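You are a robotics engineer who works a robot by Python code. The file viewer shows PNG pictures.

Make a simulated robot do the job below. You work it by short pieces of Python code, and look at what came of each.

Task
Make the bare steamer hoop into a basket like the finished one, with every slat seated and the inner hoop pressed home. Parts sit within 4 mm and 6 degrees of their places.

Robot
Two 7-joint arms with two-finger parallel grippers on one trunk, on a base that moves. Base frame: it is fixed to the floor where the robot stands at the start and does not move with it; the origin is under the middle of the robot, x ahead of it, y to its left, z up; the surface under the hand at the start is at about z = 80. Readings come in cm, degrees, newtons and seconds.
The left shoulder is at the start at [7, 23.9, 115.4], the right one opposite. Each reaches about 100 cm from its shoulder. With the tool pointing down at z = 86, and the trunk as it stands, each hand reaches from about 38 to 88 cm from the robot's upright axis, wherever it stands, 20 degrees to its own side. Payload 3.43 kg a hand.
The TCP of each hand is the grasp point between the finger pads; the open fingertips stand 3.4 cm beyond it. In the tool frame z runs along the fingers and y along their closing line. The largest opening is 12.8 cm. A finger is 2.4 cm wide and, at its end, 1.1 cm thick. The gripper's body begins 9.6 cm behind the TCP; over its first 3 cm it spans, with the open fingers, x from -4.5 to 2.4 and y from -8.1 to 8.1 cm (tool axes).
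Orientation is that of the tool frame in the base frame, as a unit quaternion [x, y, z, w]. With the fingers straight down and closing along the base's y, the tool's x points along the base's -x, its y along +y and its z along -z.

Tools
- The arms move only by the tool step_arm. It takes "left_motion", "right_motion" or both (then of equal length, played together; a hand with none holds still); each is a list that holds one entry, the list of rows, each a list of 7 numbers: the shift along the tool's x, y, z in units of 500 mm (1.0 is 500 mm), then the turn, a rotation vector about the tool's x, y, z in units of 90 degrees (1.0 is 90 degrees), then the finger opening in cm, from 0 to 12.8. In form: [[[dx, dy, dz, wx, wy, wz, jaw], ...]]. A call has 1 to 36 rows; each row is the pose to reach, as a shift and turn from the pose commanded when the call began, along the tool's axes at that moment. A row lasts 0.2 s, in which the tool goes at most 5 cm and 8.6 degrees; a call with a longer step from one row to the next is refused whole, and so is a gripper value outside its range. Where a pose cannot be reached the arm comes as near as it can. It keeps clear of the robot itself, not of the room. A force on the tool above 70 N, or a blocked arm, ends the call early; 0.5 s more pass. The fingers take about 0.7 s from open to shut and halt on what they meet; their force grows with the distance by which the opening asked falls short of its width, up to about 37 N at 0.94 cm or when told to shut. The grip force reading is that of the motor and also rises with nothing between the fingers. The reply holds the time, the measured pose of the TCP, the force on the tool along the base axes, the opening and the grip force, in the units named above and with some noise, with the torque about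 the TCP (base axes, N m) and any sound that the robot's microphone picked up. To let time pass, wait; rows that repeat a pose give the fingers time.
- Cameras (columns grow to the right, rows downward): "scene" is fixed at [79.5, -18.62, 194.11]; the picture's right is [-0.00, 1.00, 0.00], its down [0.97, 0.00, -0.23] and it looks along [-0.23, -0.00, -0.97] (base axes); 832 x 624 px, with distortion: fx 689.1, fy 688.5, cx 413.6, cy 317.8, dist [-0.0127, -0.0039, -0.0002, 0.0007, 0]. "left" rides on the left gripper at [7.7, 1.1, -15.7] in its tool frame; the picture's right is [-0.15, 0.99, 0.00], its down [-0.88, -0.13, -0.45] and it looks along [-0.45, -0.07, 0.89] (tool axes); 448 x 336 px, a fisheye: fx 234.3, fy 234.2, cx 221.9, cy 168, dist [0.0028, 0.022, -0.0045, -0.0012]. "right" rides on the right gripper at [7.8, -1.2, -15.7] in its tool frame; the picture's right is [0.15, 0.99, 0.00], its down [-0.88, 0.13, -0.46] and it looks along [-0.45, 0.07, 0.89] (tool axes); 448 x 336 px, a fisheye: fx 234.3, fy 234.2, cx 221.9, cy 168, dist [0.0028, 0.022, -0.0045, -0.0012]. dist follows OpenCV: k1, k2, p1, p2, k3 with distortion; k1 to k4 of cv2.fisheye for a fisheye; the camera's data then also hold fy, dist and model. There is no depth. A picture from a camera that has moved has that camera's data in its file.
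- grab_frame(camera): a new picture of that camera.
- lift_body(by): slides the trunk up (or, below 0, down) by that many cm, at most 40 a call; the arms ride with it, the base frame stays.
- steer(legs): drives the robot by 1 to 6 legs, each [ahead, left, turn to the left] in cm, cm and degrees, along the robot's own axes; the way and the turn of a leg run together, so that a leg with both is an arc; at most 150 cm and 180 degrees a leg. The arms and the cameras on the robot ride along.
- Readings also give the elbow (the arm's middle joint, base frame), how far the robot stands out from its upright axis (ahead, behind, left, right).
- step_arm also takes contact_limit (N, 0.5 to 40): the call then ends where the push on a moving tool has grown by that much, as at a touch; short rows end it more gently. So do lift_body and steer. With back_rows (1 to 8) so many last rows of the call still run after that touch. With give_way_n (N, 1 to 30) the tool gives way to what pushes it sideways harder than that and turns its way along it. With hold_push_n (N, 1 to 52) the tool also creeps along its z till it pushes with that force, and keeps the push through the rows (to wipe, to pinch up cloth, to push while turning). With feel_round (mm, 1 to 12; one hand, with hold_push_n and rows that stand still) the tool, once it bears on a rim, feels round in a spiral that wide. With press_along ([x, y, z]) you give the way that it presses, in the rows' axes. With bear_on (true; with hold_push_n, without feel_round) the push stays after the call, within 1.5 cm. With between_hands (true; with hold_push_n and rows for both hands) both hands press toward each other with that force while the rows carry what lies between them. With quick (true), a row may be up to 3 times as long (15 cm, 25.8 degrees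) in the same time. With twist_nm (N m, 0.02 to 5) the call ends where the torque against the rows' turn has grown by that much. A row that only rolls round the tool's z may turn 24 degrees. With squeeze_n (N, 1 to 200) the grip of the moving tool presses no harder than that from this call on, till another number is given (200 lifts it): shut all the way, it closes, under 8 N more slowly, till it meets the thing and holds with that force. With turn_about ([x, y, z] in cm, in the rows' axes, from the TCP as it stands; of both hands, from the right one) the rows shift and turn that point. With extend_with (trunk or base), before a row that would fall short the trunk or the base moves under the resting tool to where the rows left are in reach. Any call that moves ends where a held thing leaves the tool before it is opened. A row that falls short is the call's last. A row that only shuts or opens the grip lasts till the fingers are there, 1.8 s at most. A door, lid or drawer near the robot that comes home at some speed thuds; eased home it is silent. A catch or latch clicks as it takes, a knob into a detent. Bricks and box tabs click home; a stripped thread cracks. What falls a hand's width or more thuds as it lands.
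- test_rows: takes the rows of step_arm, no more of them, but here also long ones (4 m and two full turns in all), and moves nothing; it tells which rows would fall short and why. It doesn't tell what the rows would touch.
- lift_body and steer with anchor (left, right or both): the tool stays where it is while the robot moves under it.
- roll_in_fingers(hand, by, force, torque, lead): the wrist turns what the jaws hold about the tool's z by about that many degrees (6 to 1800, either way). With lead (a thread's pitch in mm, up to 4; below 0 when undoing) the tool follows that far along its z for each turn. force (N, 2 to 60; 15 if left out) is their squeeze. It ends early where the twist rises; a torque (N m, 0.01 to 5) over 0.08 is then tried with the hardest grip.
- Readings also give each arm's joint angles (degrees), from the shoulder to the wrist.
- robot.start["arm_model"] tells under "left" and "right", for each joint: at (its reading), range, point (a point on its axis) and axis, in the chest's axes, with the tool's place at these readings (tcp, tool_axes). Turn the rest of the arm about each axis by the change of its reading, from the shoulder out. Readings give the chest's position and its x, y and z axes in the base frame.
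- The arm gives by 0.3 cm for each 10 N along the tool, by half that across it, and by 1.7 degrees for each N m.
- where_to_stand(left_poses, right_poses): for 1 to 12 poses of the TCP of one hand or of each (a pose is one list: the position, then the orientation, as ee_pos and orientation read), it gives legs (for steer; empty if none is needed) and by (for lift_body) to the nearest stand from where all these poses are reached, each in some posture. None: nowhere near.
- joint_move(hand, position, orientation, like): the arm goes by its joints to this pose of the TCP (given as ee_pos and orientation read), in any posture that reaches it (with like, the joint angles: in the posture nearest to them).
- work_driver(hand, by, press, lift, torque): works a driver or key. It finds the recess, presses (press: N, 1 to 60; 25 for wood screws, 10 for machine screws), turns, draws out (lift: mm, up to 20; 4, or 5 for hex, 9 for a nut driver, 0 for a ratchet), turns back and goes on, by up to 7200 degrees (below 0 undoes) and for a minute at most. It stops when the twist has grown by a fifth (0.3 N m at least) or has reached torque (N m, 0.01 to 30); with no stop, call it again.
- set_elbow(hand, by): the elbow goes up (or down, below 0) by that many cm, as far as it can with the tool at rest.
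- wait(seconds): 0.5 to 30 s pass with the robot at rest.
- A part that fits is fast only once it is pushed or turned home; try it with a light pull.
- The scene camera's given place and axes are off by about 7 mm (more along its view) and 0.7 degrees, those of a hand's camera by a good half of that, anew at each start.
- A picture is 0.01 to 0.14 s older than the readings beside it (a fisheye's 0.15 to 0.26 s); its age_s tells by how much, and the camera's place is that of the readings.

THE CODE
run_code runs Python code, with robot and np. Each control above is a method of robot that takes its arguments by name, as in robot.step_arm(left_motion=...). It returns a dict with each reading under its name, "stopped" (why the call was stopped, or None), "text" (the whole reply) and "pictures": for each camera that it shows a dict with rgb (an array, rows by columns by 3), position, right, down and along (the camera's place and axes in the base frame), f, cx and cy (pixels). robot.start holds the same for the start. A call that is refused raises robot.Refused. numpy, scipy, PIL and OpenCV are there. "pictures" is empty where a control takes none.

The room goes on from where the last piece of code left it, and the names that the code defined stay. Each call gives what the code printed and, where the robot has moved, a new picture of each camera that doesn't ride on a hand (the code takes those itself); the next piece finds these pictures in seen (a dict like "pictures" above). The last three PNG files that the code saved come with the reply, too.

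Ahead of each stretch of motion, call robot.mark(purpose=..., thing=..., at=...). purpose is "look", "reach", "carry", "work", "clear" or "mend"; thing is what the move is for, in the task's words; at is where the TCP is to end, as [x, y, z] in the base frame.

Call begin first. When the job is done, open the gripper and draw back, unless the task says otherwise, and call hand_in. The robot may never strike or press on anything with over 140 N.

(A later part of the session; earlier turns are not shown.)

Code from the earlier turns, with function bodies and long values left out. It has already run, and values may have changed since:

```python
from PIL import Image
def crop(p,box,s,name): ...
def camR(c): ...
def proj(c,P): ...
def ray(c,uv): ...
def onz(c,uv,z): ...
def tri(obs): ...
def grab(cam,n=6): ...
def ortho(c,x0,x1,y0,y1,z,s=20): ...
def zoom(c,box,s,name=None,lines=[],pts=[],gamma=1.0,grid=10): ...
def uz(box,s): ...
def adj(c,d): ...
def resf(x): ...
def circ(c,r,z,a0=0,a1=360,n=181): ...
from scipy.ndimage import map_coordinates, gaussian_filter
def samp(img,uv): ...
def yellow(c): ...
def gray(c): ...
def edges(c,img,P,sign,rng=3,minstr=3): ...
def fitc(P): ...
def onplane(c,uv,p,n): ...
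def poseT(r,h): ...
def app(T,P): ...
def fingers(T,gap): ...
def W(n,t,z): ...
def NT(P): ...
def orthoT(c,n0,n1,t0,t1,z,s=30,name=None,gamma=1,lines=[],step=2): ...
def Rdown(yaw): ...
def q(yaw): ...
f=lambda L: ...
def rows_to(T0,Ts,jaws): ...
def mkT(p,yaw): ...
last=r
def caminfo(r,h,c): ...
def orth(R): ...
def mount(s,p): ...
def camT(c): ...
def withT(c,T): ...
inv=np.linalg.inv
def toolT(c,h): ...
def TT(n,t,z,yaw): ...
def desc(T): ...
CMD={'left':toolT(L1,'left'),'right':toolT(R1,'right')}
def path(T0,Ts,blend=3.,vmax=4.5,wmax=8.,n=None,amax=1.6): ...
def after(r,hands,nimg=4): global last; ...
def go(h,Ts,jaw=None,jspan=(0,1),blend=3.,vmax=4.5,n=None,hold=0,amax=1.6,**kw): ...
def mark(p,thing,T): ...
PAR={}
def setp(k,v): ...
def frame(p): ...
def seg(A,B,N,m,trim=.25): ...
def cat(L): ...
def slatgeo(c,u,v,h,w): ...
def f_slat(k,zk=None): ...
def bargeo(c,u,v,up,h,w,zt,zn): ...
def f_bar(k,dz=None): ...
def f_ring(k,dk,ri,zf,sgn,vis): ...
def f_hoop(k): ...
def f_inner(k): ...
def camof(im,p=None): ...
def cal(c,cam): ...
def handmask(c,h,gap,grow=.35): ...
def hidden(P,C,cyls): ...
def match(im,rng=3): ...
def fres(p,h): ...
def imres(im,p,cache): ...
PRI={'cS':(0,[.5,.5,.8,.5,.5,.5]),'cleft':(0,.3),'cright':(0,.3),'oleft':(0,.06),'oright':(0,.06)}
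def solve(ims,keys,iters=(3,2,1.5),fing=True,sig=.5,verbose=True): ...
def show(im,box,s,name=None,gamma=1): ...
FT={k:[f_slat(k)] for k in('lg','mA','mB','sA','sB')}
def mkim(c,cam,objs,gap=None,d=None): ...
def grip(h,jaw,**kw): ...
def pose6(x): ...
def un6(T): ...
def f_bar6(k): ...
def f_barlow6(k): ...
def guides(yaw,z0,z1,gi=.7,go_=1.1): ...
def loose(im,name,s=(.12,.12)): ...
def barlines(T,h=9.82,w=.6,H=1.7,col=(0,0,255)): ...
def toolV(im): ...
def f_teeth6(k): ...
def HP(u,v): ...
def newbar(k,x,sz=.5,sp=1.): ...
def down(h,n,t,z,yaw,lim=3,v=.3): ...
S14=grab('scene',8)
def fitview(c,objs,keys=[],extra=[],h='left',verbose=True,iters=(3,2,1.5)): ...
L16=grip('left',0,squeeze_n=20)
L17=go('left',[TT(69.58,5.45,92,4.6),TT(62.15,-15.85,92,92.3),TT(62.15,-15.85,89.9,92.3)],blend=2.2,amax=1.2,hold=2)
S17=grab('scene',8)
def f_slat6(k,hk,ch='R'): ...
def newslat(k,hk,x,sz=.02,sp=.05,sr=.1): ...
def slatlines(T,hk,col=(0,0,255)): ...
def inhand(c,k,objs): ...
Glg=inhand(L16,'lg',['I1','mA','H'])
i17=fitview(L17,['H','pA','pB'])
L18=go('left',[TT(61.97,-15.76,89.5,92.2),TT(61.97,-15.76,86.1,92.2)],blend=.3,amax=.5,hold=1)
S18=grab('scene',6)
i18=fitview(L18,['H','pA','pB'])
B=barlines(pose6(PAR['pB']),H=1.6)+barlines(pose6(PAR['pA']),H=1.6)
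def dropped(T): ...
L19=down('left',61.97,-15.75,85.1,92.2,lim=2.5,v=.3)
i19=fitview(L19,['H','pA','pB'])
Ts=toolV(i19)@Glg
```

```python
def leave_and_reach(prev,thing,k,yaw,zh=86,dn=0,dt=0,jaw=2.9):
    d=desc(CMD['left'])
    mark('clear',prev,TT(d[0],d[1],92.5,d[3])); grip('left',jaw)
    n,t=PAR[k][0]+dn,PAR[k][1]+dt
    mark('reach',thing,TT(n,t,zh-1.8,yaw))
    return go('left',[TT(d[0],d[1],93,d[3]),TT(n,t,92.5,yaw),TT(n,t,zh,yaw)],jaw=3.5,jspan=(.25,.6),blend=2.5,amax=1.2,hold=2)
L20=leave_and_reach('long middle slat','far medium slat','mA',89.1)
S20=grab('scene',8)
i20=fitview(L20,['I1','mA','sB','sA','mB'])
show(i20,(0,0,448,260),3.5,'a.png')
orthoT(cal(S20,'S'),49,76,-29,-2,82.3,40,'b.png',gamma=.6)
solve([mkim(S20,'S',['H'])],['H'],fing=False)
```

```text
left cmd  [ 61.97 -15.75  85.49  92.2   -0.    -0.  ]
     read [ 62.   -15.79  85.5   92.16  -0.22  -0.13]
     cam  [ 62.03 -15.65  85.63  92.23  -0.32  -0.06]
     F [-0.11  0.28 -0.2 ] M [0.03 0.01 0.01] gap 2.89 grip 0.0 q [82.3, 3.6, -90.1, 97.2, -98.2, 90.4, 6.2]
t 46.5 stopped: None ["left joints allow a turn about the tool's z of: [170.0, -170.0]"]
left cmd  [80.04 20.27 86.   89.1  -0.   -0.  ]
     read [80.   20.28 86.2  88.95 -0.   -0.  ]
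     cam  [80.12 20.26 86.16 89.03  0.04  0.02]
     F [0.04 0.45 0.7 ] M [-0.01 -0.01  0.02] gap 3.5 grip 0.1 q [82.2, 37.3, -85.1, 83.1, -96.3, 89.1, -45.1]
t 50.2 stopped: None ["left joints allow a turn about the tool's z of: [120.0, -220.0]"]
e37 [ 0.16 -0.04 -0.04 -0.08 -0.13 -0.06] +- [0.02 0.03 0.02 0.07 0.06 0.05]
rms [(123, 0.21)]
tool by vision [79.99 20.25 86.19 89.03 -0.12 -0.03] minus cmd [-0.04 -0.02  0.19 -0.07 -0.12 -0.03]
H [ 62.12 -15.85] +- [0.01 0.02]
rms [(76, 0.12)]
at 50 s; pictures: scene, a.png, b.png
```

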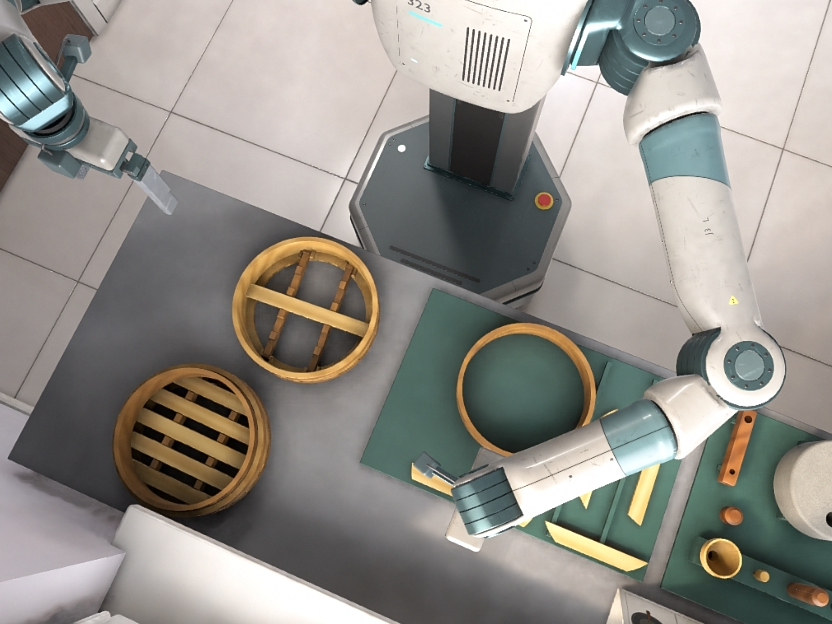

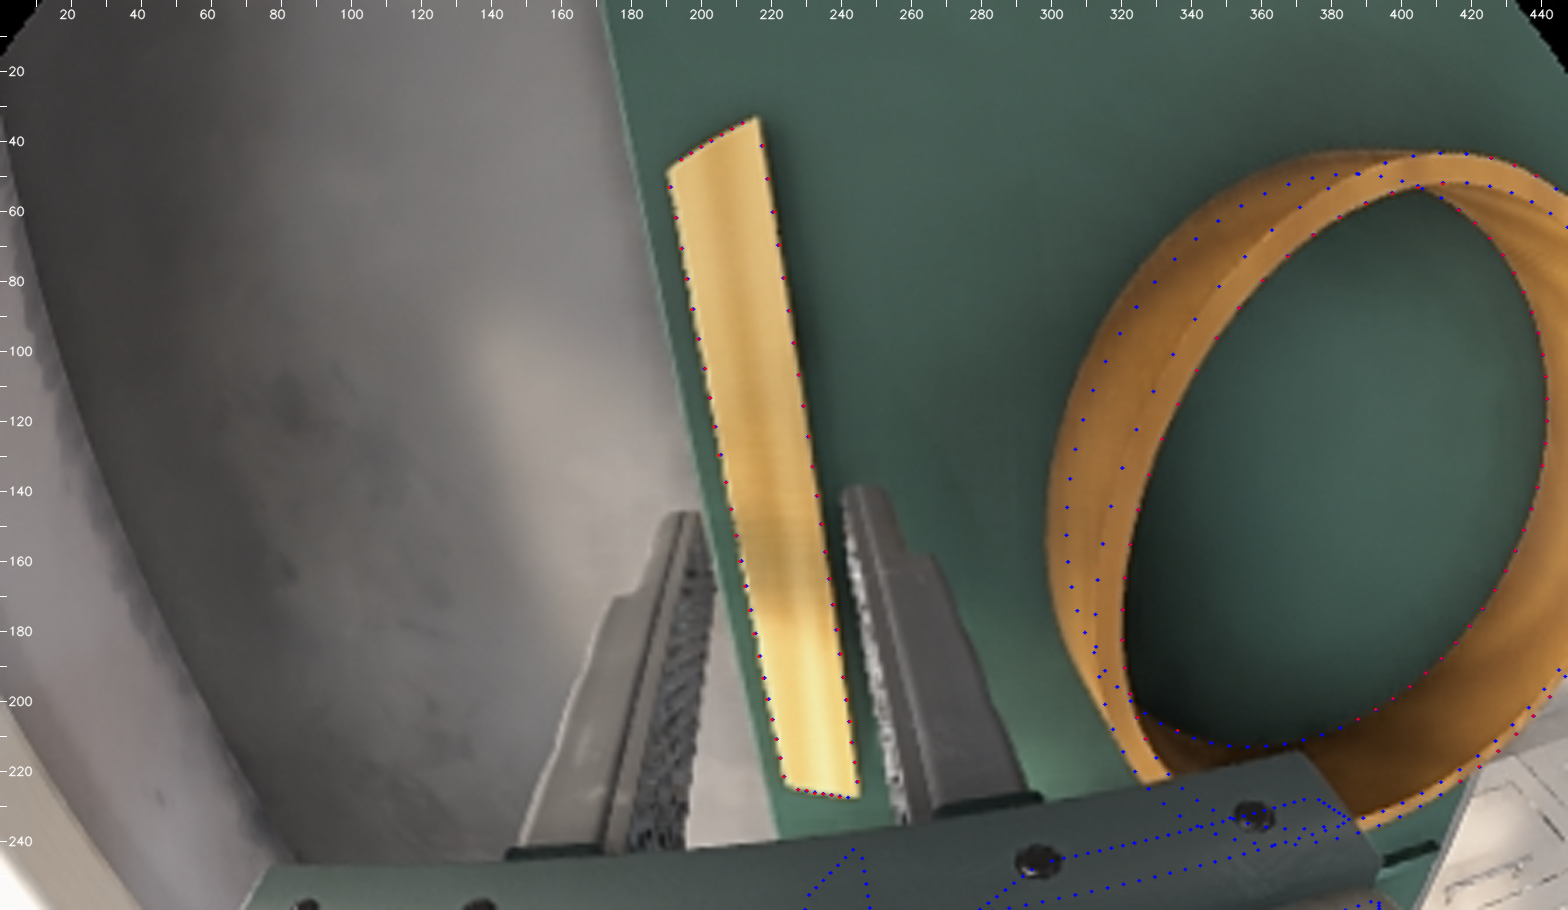

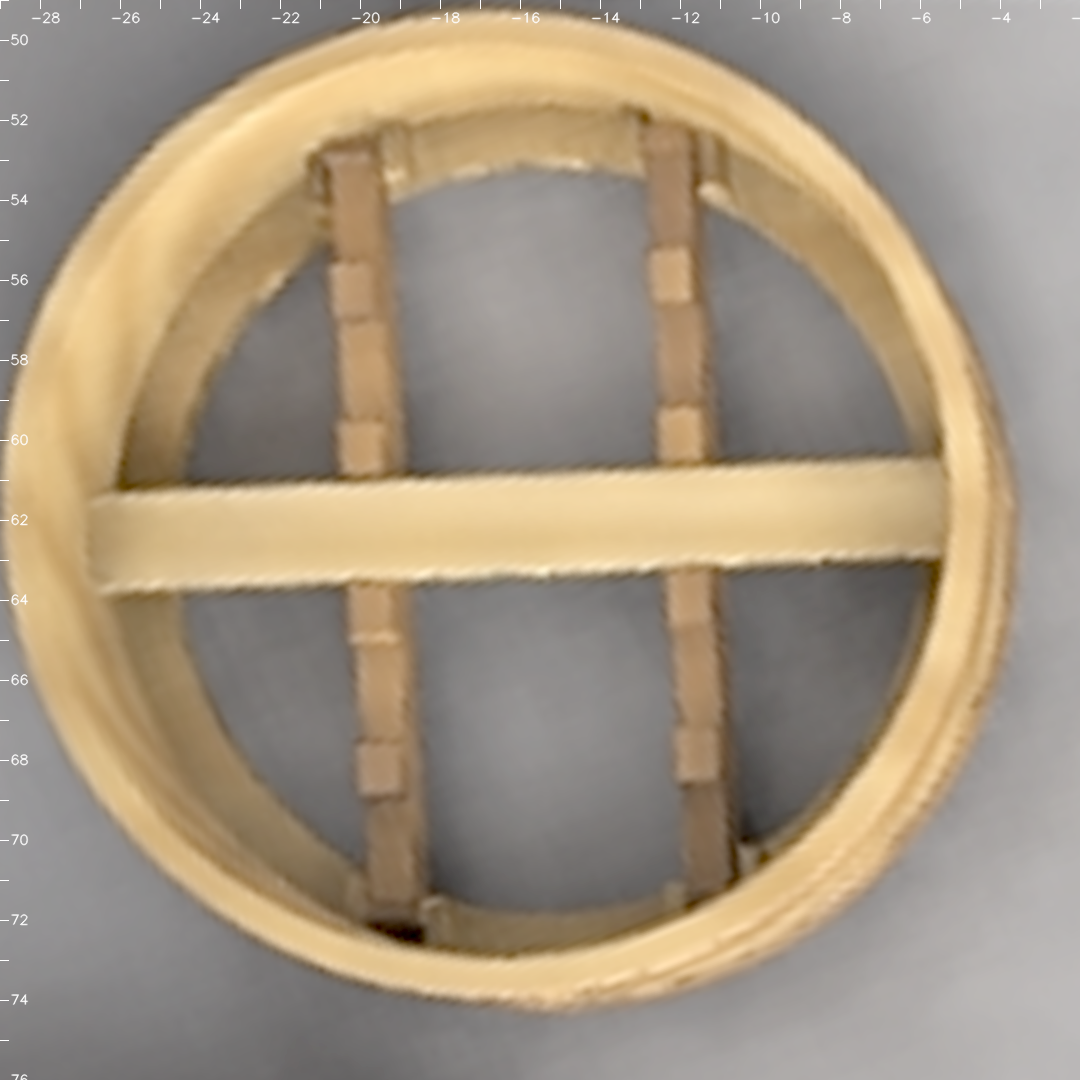

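```python
newslat('plg','hl',[62.08,-15.85,82.35,92.5,0,0],sz=.05)
solve([mkim(S20,'S',['H','plg'])],['plg'],fing=False)
def slot(k): return np.array([PAR['H'][0]-.04+k*np.cos(np.radians(2.8)),PAR['H'][1]+k*np.sin(np.radians(2.8))])
def pick(k,n,t,z,yaw,objs):
    c=down('left',n,t,z,yaw,lim=2.5,v=.45)
    im=fitview(c,objs+[k],verbose=False)
    assert desc(toolV(im))[2]<z+.32,'too high'
    c=grip('left',0,squeeze_n=20)
    assert 2.1<last['left_finger_gap']<2.5
    return c,inhand(c,k,objs)
def carry(thing,G,k,yaw=92.25,off=(-.05,.08)):
    d=desc(CMD['left']); T=TT(0,0,0,yaw); p=slot(k)-NT((T@G)[:3,3])[:2]+off
    mark('carry',thing,TT(*p,85.5,yaw))
    return go('left',[TT(d[0],d[1],92.8,d[3]),TT(*p,92.3,yaw),TT(*p,89.9,yaw)],blend=2.2,amax=1.2,hold=2)
def check(c,G,k,hk,objs,S=None):
    im=fitview(c,objs); Ts=toolV(im)@G; x=un6(Ts); print('slat',x,'slot',slot(k),'to go',slot(k)-x[:2])
    n0=min(max(slot(k)[0]-8,50),58.5)
    orthoT(camof(im),n0,n0+16,-28,-4,82.25,55,'a.png',gamma=.7,lines=slatlines(dropped(Ts),hk,(255,0,0)))
    S=grab('scene',6)
    Image.fromarray(np.hstack([zoom(camof(im),(160,10,280,250),4,lines=slatlines(Ts,hk)),zoom(cal(S,'S'),(225,230,385,390),6,lines=slatlines(Ts,hk))])).save('b.png')
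    return x
L21,GmA=pick('mA',80.07,20.28,84.08,89.1,['I1'])
L22=carry('far medium slat',GmA,4)
x=check(L22,GmA,4,'hm',['H','pA','pB','plg'])
```

```text
plg [ 62.08 -14.98  82.35  92.48   0.     0.  ] +- [0.02 0.05 0.05 0.13 0.05 0.1 ]
rms [(128, 0.16)]
left cmd  [80.07 20.28 84.08 89.1  -0.   -0.  ]
     read [79.95 20.21 84.04 88.95 -0.09  0.07]
     cam  [80.02 20.31 84.2  88.95 -0.08  0.07]
     F [ 0.06  0.67 -0.1 ] M [ 0.   -0.03  0.01] gap 3.5 grip 0.2 q [80.7, 37.1, -85.6, 82.6, -97.4, 87.6, -45.3]
t 51.9 stopped: None ["left joints allow a turn about the tool's z of: [120.0, -220.0]"]
tool by vision [80.05 20.19 84.22 89.05 -0.04  0.02] minus cmd [-0.02 -0.09  0.14 -0.05 -0.04  0.02]
left cmd  [80.07 20.28 84.08 89.1  -0.   -0.  ]
     read [79.93 20.26 84.18 88.95  0.09 -0.07]
     cam  [80.01 20.31 84.21 88.99  0.12 -0.13]
     F [ 0.52 -0.22 -0.1 ] M [-0.03  0.03  0.  ] gap 2.3 grip 18.0 q [80.7, 37.1, -85.6, 82.7, -97.3, 87.7, -45.2]
t 53.9 stopped: None ["left joints allow a turn about the tool's z of: [120.0, -220.0]"]
e39 [-0.04 -0.08 -0.05 -0.01  0.   -0.03] +- [0.03 0.05 0.05 0.09 0.09 0.11]
gmA [80.07 20.24 81.05 89.2   0.   -0.  ] +- [0.04 0.05 0.02 0.15 0.05 0.1 ]
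rms [(74, 0.13)]
tool by vision [80.04 20.22 84.21 89.01  0.11 -0.14] minus cmd [-0.03 -0.06  0.13 -0.09  0.11 -0.14]
in hand [-0.02 -0.03  3.16] 0.18328778719298347
left cmd  [ 65.99 -15.59  89.9   92.25  -0.    -0.  ]
     read [ 65.78 -15.78  90.15  92.07  -0.16  -0.03]
     cam  [ 65.78 -15.57  90.04  92.08  -0.19  -0.07]
     F [-0.52  0.22 -0.9 ] M [ 0.02 -0.    0.02] gap 2.3 grip 17.9 q [85.6, 3.3, -86.4, 91.1, -94.8, 93.3, -0.1]
t 57.3 stopped: None ["left joints allow a turn about the tool's z of: [170.0, -170.0]"]
e40 [-0.17 -0.09 -0.18  0.01  0.03 -0.06] +- [0.04 0.04 0.02 0.1  0.09 0.08]
rms [(169, 0.25)]
tool by vision [ 65.92 -15.76  90.16  92.15  -0.18  -0.06] minus cmd [-0.07 -0.17  0.26 -0.1  -0.18 -0.06]
slat [ 65.96 -15.74  87.    92.33   0.09  -0.3 ] slot [ 66.08 -15.65] to go [0.11 0.09]
at 57 s; pictures: scene, a.png, b.png
```

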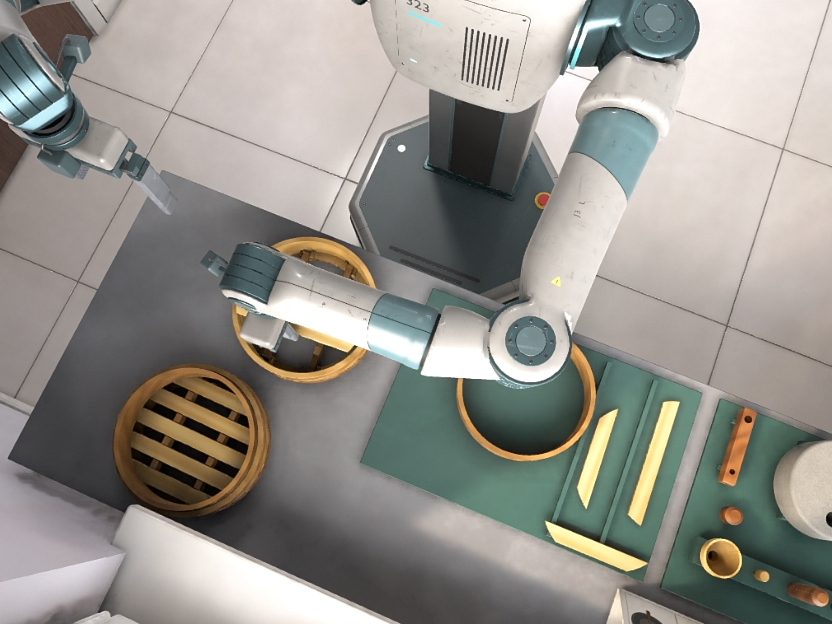

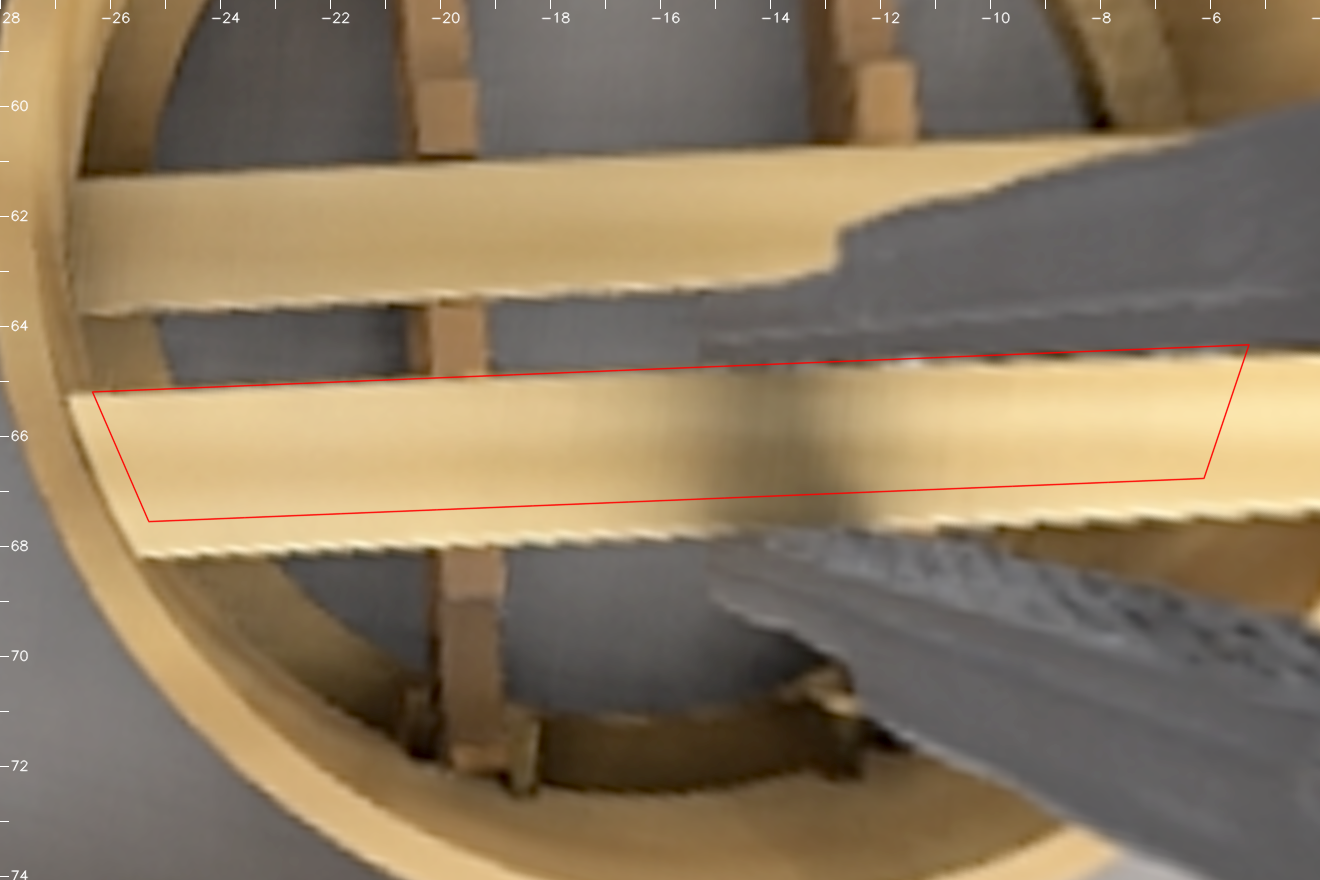

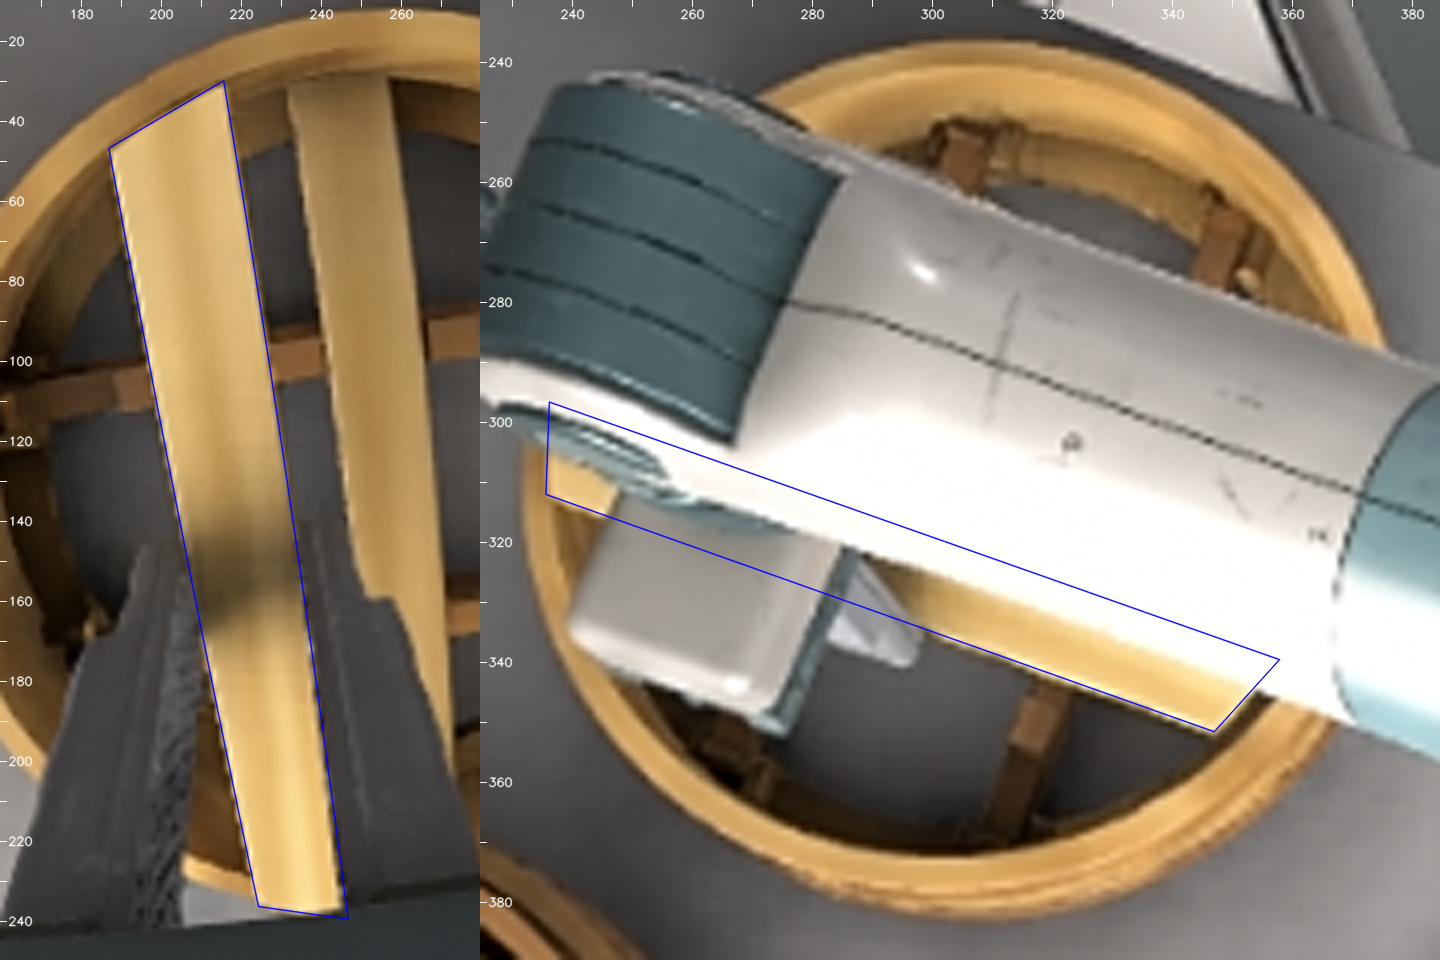

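```python
def placed(k,hk,p,yaw=92.5):
    setp(k,[*p,82.37,yaw,0,0]);PRI[k]=(PAR[k].copy(),[9,.01,.03,9,.05,.1])
    f0=f_slat6(k,hk)['f']; FT[k]=[dict(f=lambda p:[a[:48] for a in f0(p)],ch='R',vis='all',k=k)]
placed('plg','hl',[62.11,-15.9])
def setin(G,k,hk,objs,x):
    d=desc(CMD['left']); p=d[:2]+slot(k)-x[:2]; yaw=d[3]+(92.5-x[3])
    assert np.abs(slot(k)-x[:2]).max()<.5
    c=go('left',[TT(*p,89.5,yaw),TT(*p,86.15,yaw)],blend=.3,amax=.5,hold=1)
    x=check(c,G,k,hk,objs); e=slot(k)-x[:2]
    assert np.abs(e).max()<.2 and abs(last['left_wrist_force'][2])<2.2
    p=p+.7*e
    c=down('left',*p,85.2,yaw,lim=2.5,v=.3)
    return c,check(c,G,k,hk,objs)
L23,x=setin(GmA,4,'hm',['H','pA','pB','plg'],x)
```

```text
left cmd  [ 66.11 -15.5   86.15  92.42  -0.    -0.  ]
     read [ 65.86 -15.66  86.34  92.07  -0.13  -0.19]
     cam  [ 66.07 -15.5   86.34  92.13  -0.18  -0.13]
     F [-0.52  0.22 -0.3 ] M [-0.03  0.02  0.  ] gap 2.3 grip 17.8 q [82.7, 3.3, -88.6, 90.3, -97.6, 90.9, -0.8]
t 58.9 stopped: None ["left joints allow a turn about the tool's z of: [170.0, -180.0]"]
e41 [-0.07 -0.1  -0.16 -0.03  0.08  0.02] +- [0.03 0.04 0.02 0.1  0.08 0.07]
rms [(166, 0.25)]
tool by vision [ 66.1  -15.67  86.44  92.15  -0.11  -0.17] minus cmd [-0.01 -0.16  0.29 -0.27 -0.11 -0.17]
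slat [ 66.14 -15.64  83.28  92.33  -0.02  -0.23] slot [ 66.08 -15.65] to go [-0.06 -0.01]
left cmd  [ 66.06 -15.51  85.2   92.42  -0.    -0.  ]
     read [ 65.92 -15.59  85.6   92.07  -0.13  -0.19]
     cam  [ 65.93 -15.71  85.64  92.12  -0.13  -0.02]
     F [ 0.05 -0.41  0.4 ] M [-0.02 -0.02  0.  ] gap 2.3 grip 17.6 q [82.2, 3.3, -89.0, 90.1, -98.1, 90.5, -0.8]
t 60.4 stopped: stopped in row 5 (left hand): the force on the tool changed by as much as was asked; the commanded pose now lies on the row's line, as far along as the tool got ["left joints allow a turn about the tool's z of: [170.0, -180.0]", "stopped in row 5 (left hand): the force on the tool changed by as much as was asked; the commanded pose now lies on the row's line, as far along as the tool got"]
e42 [-0.14 -0.02  0.03 -0.09 -0.02 -0.07] +- [0.03 0.04 0.01 0.1  0.08 0.07]
rms [(157, 0.25)]
tool by vision [ 66.08 -15.71  85.62  92.17  -0.2   -0.1 ] minus cmd [ 0.02 -0.2   0.03 -0.24 -0.2  -0.1 ]
slat [ 66.12 -15.69  82.46  92.36   0.05  -0.32] slot [ 66.08 -15.65] to go [-0.05  0.04]
at 60 s; pictures: scene, a.png, b.png
```

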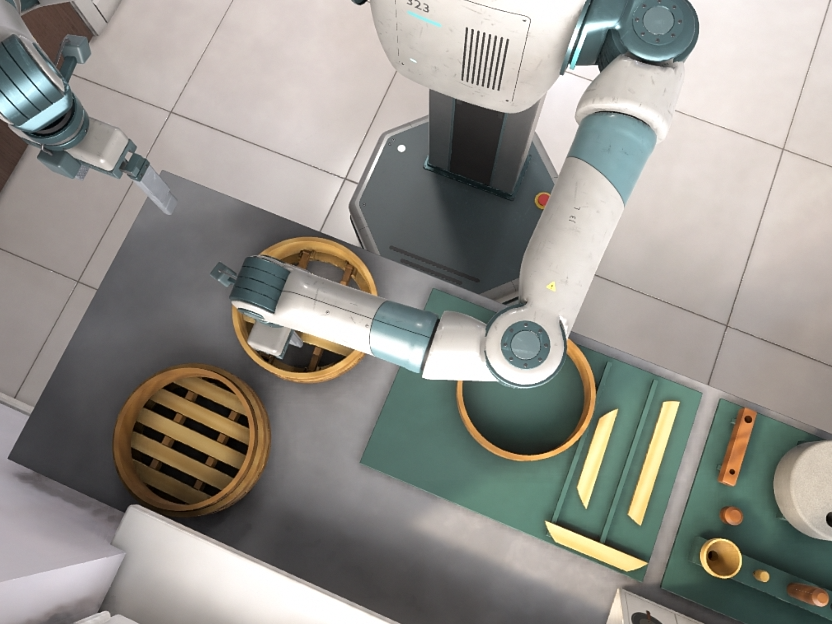

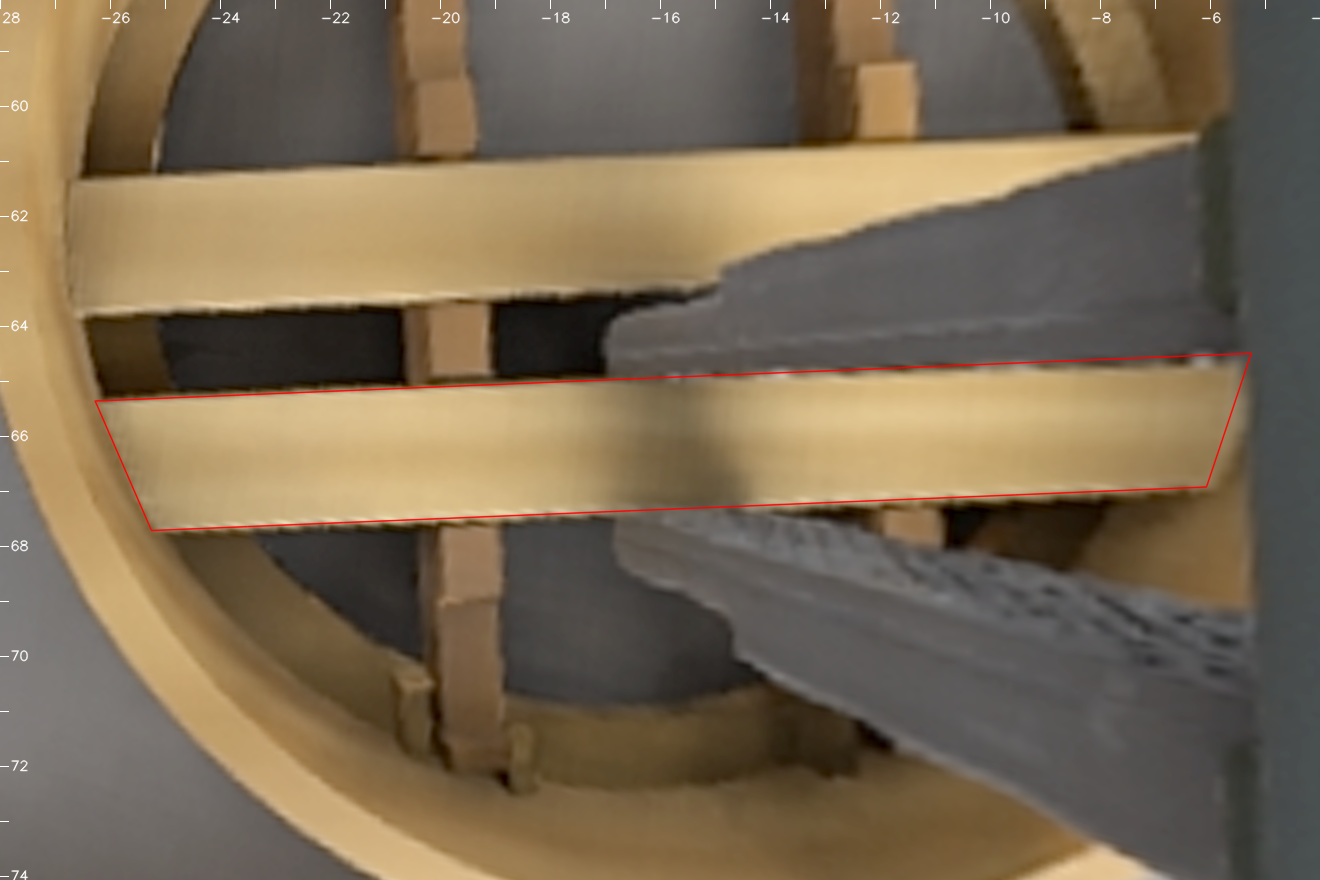

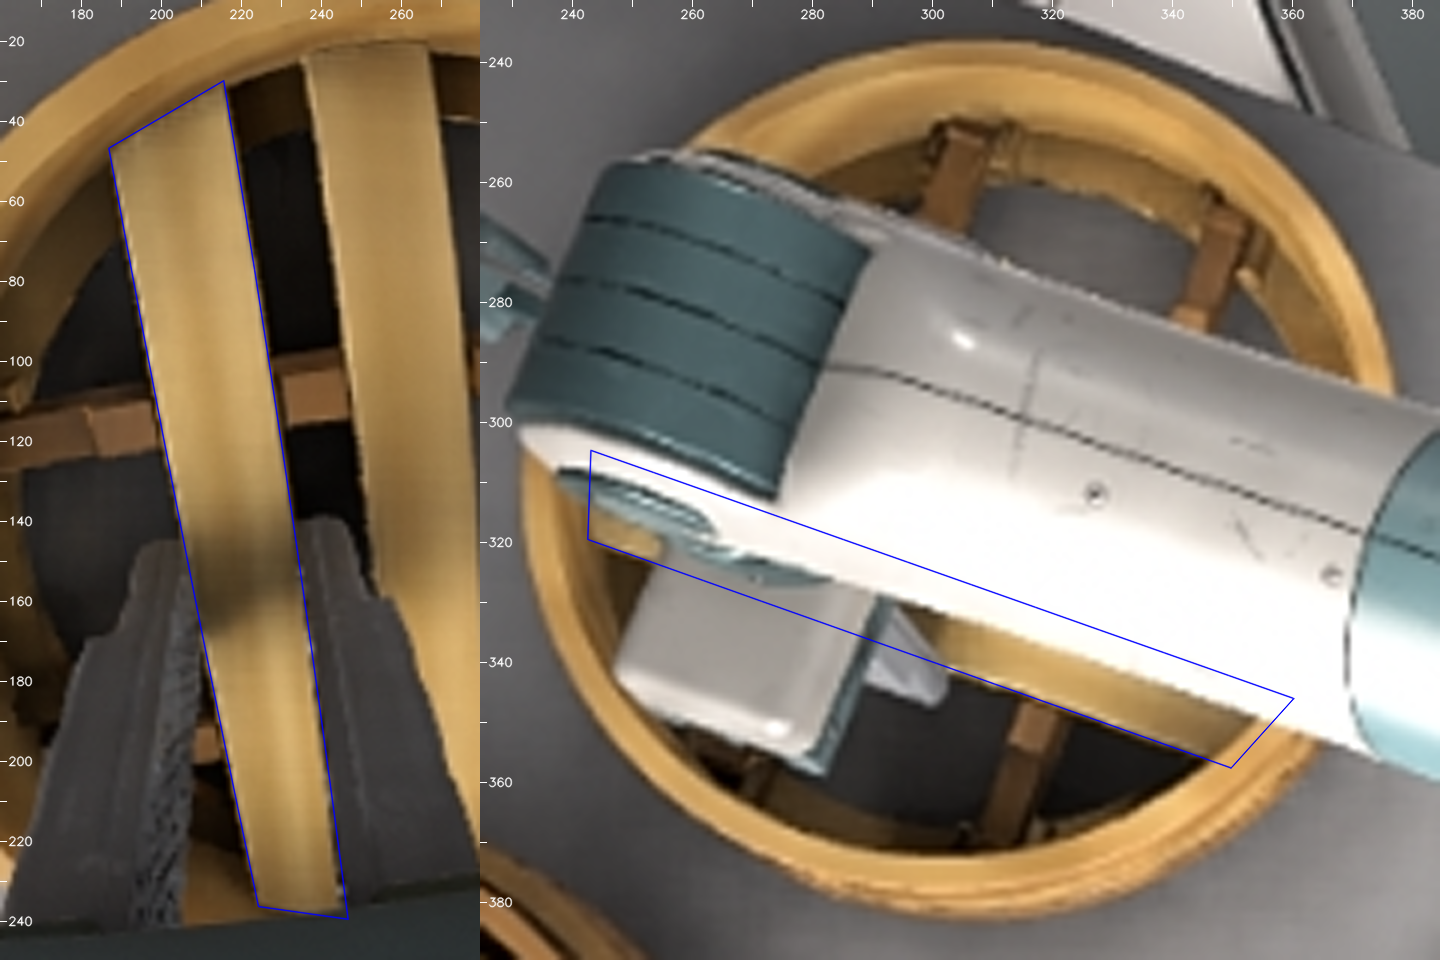

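```python
placed('pmA','hm',x[:2],x[3])
L24=leave_and_reach('far medium slat','far short slat','sB',89.9,zh=86.8,jaw=2.85)
S24=grab('scene',8)
i24=fitview(L24,['I1','sB','sA','mB'])
show(i24,(0,0,448,260),3.5,'a.png')
orthoT(cal(S24,'S'),49,76,-29,-2,82.3,30,'b.png',gamma=.6)
solve([mkim(S24,'S',['H','plg','pmA'])],['H','plg','pmA'],fing=False)
```

```text
left cmd  [ 66.06 -15.51  85.59  92.42  -0.    -0.  ]
     read [ 65.96 -15.6   85.59  92.64  -0.03  -0.25]
     cam  [ 66.   -15.68  85.68  92.62  -0.11  -0.05]
     F [ 0.2  -0.24  0.5 ] M [ 0.01 -0.01  0.  ] gap 2.83 grip 0.1 q [82.2, 3.2, -89.0, 89.9, -98.1, 90.6, -0.5]
t 61.0 stopped: None ["left joints allow a turn about the tool's z of: [170.0, -180.0]"]
left cmd  [80.37 40.82 86.8  89.9  -0.   -0.  ]
     read [80.43 40.68 86.8  89.84 -0.06 -0.09]
     cam  [80.4  40.67 86.75 89.89 -0.08  0.03]
     F [ 0.56  0.22 -1.2 ] M [-0.01 -0.01 -0.01] gap 3.44 grip 0.1 q [82.7, 50.9, -84.5, 72.4, -94.5, 88.2, -68.5]
t 66.2 stopped: None ["left joints allow a turn about the tool's z of: [100.0, -240.0]"]
e43 [ 0.09  0.04  0.05 -0.07  0.01 -0.04] +- [0.03 0.04 0.03 0.08 0.08 0.05]
rms [(201, 0.22)]
tool by vision [80.32 40.76 86.73 89.94 -0.1  -0.03] minus cmd [-0.04 -0.06 -0.07  0.04 -0.1  -0.03]
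H [ 62.11 -15.84] +- [0.01 0.02]
plg [ 61.9  -15.9   82.37  93.29   0.     0.  ] +- [0.02 0.01 0.03 0.13 0.05 0.1 ]
pmA [ 65.96 -15.69  82.37  93.15  -0.     0.  ] +- [0.01 0.01 0.03 0.14 0.05 0.1 ]
rms [(165, 0.18)]
at 66 s; pictures: scene, a.png, b.png
```

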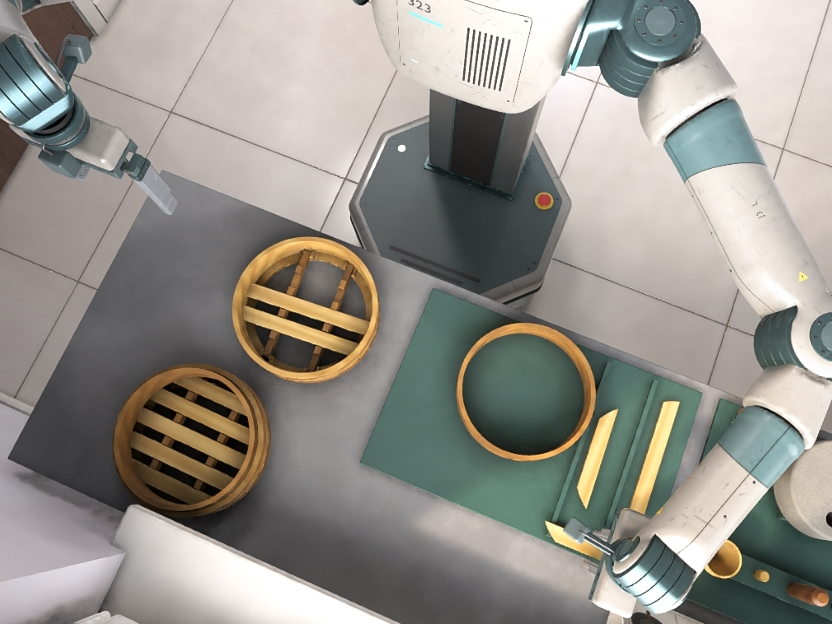

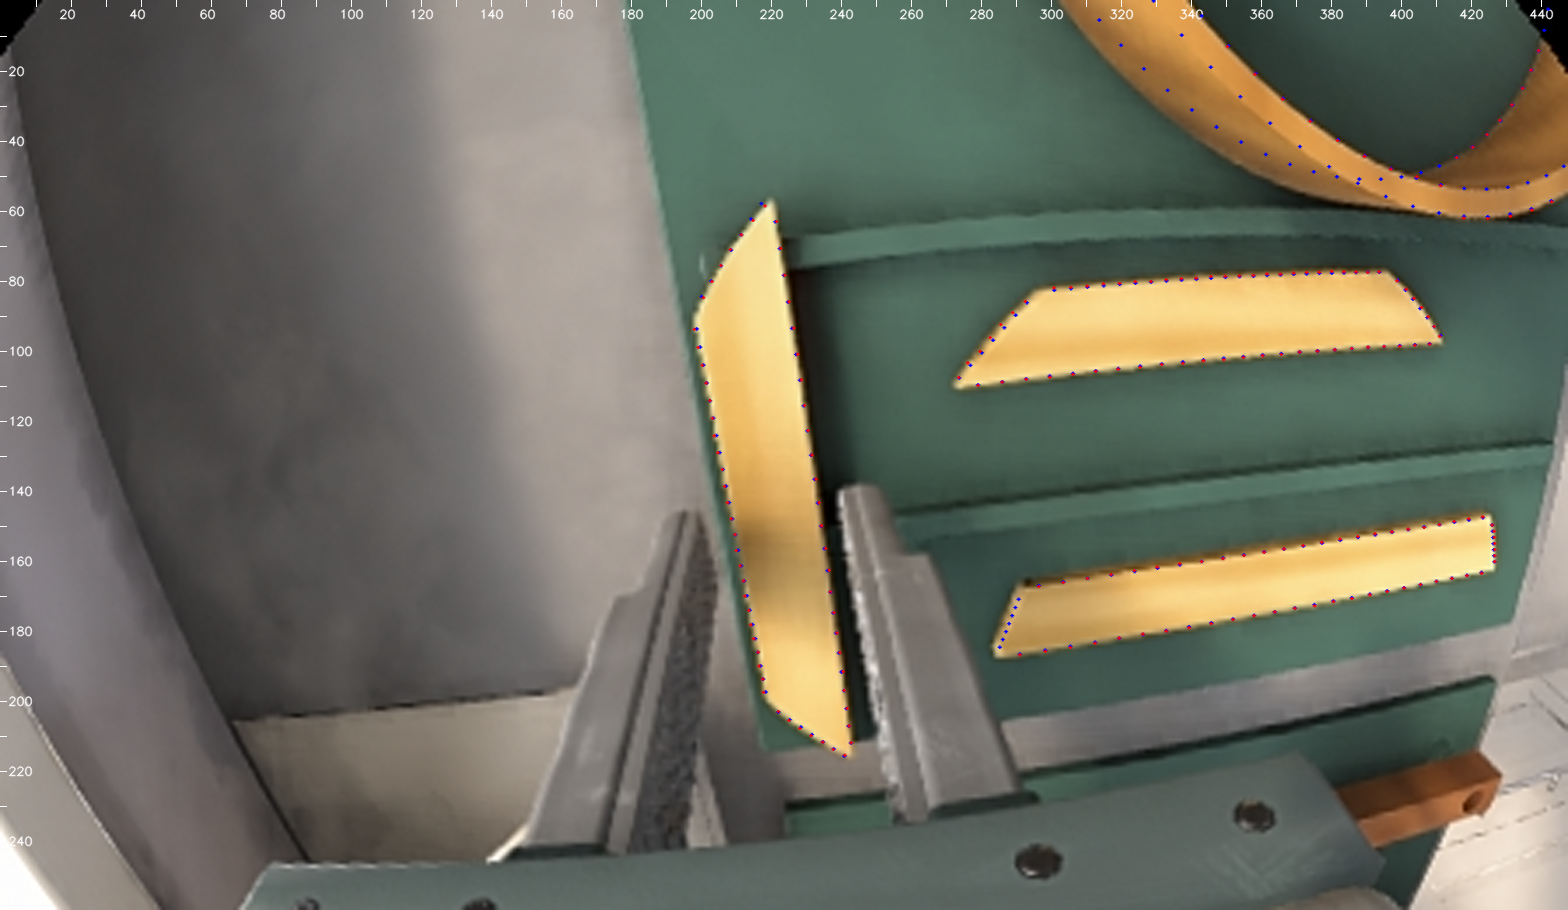

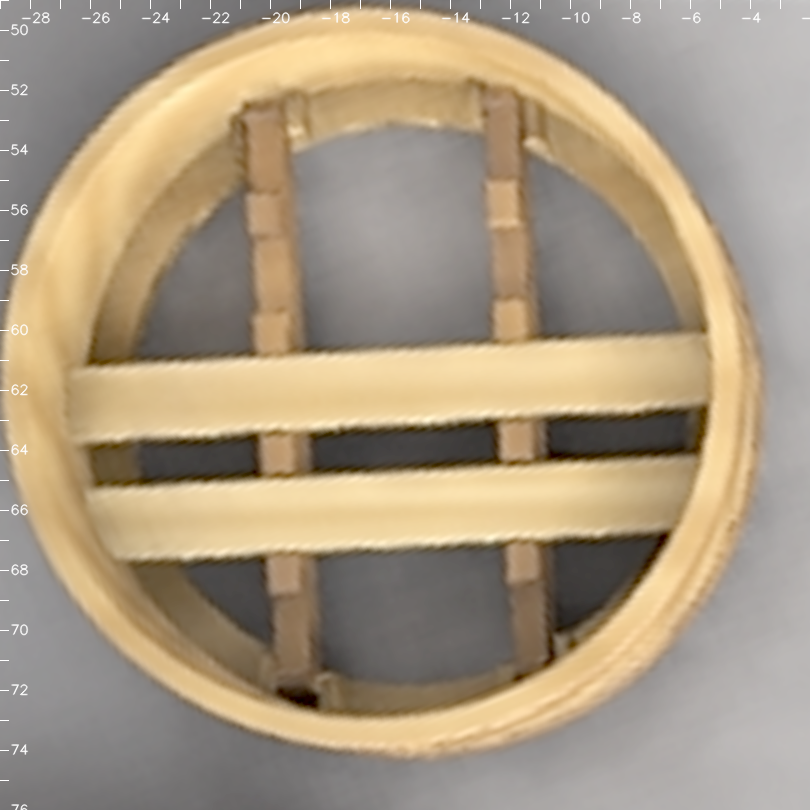

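```python
def barshift(Sa,Sb,k,rngs):
    T=pose6(REF[k]); u=np.concatenate([np.arange(a,b,.03) for a,b in rngs]); V=np.linspace(-.35,.35,5)
    def prof(S,d):
        P=app(T,[[x+d,v,-.1] for x in u for v in V]); uv=proj(cal(S,'S'),P)
        g=map_coordinates(gray(S),[uv[:,1],uv[:,0]],order=3).reshape(len(u),-1).mean(1); return g-gaussian_filter(g,40)
    a=prof(Sa,0); ds=np.arange(-.5,.5,.01); cc=[np.corrcoef(a,prof(Sb,d))[0,1] for d in ds]
    return round(ds[np.argmax(cc)],2),round(max(cc),2)
REF={k:PAR[k].copy() for k in('pA','pB')}; print(REF)
for S in(S20,S24): print([barshift(S14,S,k,[(-8,-2.2)]) for k in('pA','pB')],[barshift(S14,S,k,[(6,8)]) for k in('pA','pB')])
Image.fromarray(np.hstack([orthoT(cal(S,'S'),50,74,-23,-9,82.3,50,gamma=.6) for S in(S20,S24)])).save('a.png')
```

```text
{'pA': array([ 62.24, -19.84,  82.22,   3.34,   0.  ,   0.  ]), 'pB': array([ 61.9 , -11.86,  82.22,   3.24,   0.  ,   0.  ])}
[(np.float64(0.06), np.float64(0.97)), (np.float64(0.09), np.float64(0.99))] [(np.float64(0.06), np.float64(0.99)), (np.float64(0.09), np.float64(0.95))]
[(np.float64(-0.02), np.float64(0.98)), (np.float64(-0.04), np.float64(0.84))] [(np.float64(-0.01), np.float64(0.99)), (np.float64(-0.08), np.float64(0.92))]
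at 66 s; pictures: a.png
```

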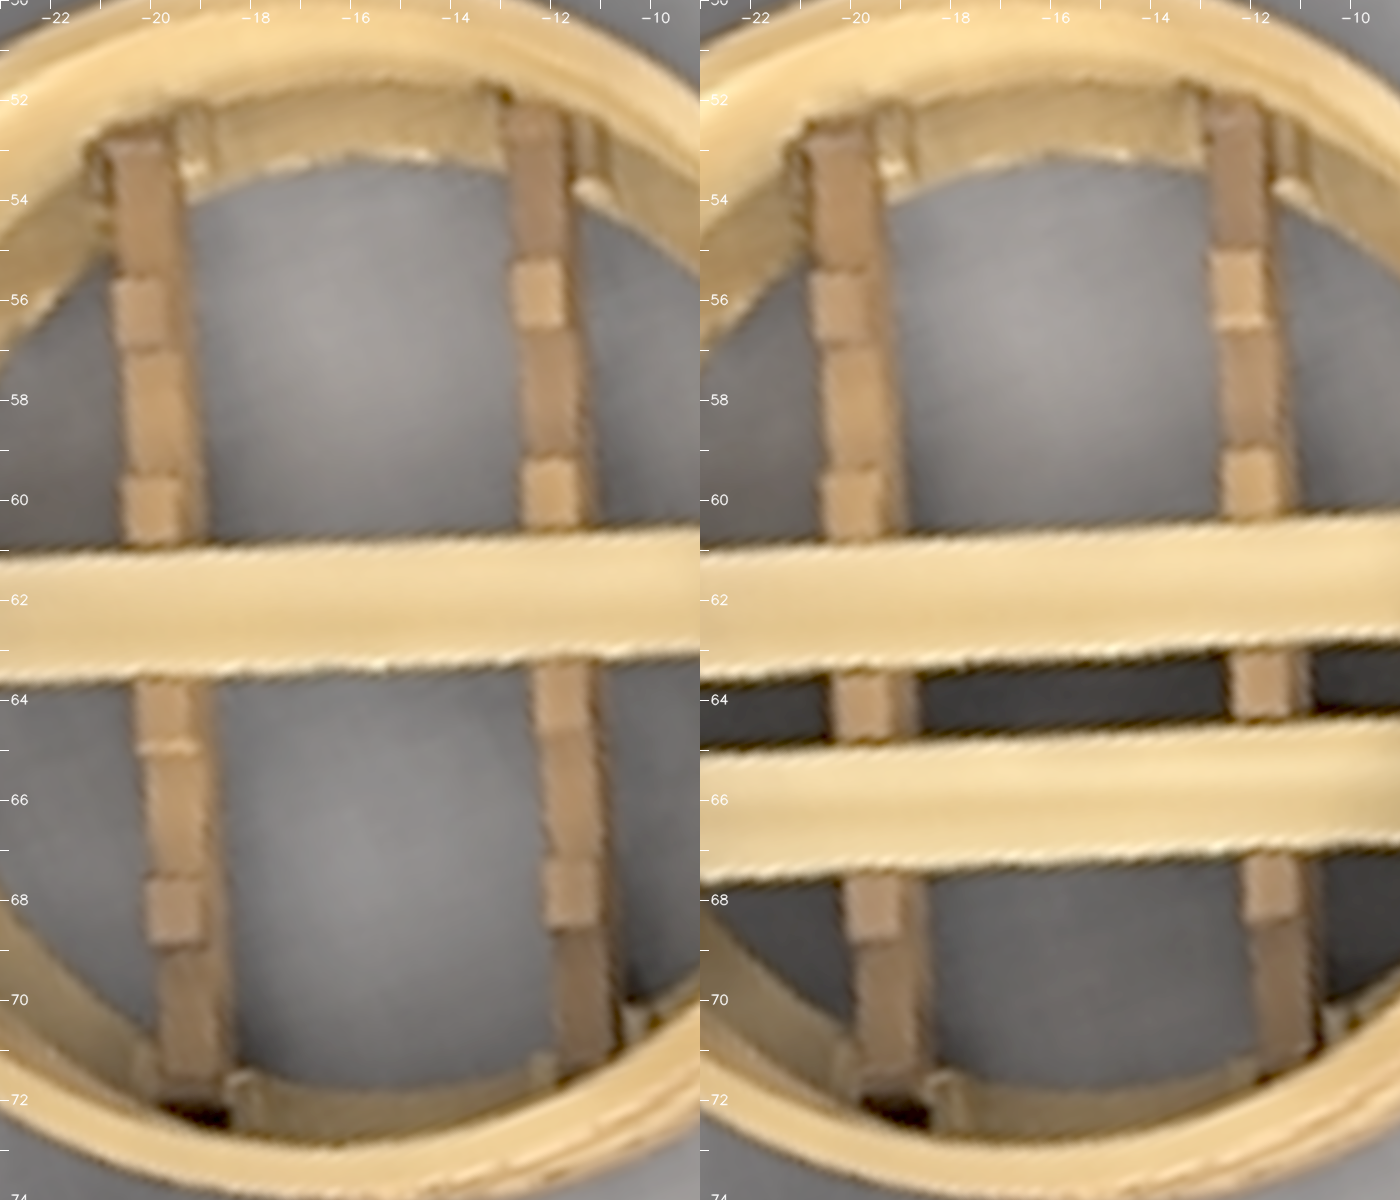

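```python
PAR['pA'][0]=62.225;PAR['pB'][0]=61.84
def sy(): return np.degrees(np.arctan2(PAR['pA'][0]-PAR['pB'][0],8))
def slot(k): return np.array([(PAR['pA'][0]+PAR['pB'][0])/2+.02+k*np.cos(np.radians(3)),PAR['H'][1]+k*np.sin(np.radians(3))])
L25,GsB=pick('sB',80.4,40.88,84.98,89.9,['I1','sA','mB'])
L26=carry('far short slat',GsB,8,yaw=92.65,off=(0.03,.15))
x=check(L26,GsB,8,'hs',['H','pA','pB','plg','pmA'])
```

```text
left cmd  [80.4  40.88 84.98 89.9  -0.   -0.  ]
     read [80.35 41.03 85.11 89.84 -0.16 -0.03]
     cam  [80.35 40.91 85.11 89.9  -0.16  0.01]
     F [ 0.09 -0.5  -0.1 ] M [0.03 0.02 0.  ] gap 3.44 grip 0.0 q [81.3, 50.8, -84.7, 71.9, -94.9, 86.5, -69.0]
t 68.0 stopped: None ["left joints allow a turn about the tool's z of: [100.0, -240.0]"]
tool by vision [80.3  40.87 85.13 89.92 -0.15  0.01] minus cmd [-0.1  -0.01  0.15  0.02 -0.15  0.01]
left cmd  [80.4  40.88 84.98 89.9  -0.   -0.  ]
     read [80.37 40.99 85.1  89.84  0.09 -0.06]
     cam  [80.43 40.93 85.12 89.83 -0.03 -0.04]
     F [0.24 0.2  0.2 ] M [ 0.03 -0.03  0.03] gap 2.32 grip 17.1 q [81.3, 50.7, -84.7, 71.7, -94.9, 86.7, -69.0]
t 68.8 stopped: None ["left joints allow a turn about the tool's z of: [100.0, -240.0]"]
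e45 [ 0.17 -0.12  0.01 -0.04 -0.03 -0.08] +- [0.04 0.04 0.03 0.1  0.08 0.06]
gsB [80.3  40.83 81.81 89.76  0.   -0.  ] +- [0.03 0.04 0.02 0.17 0.05 0.1 ]
rms [(172, 0.25)]
tool by vision [80.25 40.86 85.06 89.89 -0.09 -0.07] minus cmd [-0.15 -0.02  0.08 -0.01 -0.09 -0.07]
in hand [ 0.04 -0.05  3.25] -0.1322192478801826
left cmd  [ 70.02 -15.24  89.9   92.65  -0.    -0.  ]
     read [ 70.04 -15.29  90.01  92.74  -0.1    0.06]
     cam  [ 70.11 -15.41  90.07  92.58  -0.12   0.04]
     F [ 0.2  -0.24  0.3 ] M [ 0.02 -0.   -0.03] gap 2.32 grip 17.5 q [85.4, 2.6, -85.5, 83.2, -95.3, 93.4, -6.9]
t 73.9 stopped: None ["left joints allow a turn about the tool's z of: [160.0, -180.0]"]
e46 [-0.01 -0.08 -0.03 -0.03  0.14 -0.11] +- [0.04 0.04 0.03 0.09 0.09 0.07]
rms [(227, 0.35)]
tool by vision [ 70.07 -15.48  90.06  92.75  -0.06   0.  ] minus cmd [ 0.05 -0.24  0.16  0.1  -0.06  0.  ]
slat [ 70.12 -15.52  86.82  92.62   0.07   0.04] slot [ 70.04 -15.42] to go [-0.08  0.09]
at 74 s; pictures: scene, a.png, b.png
```

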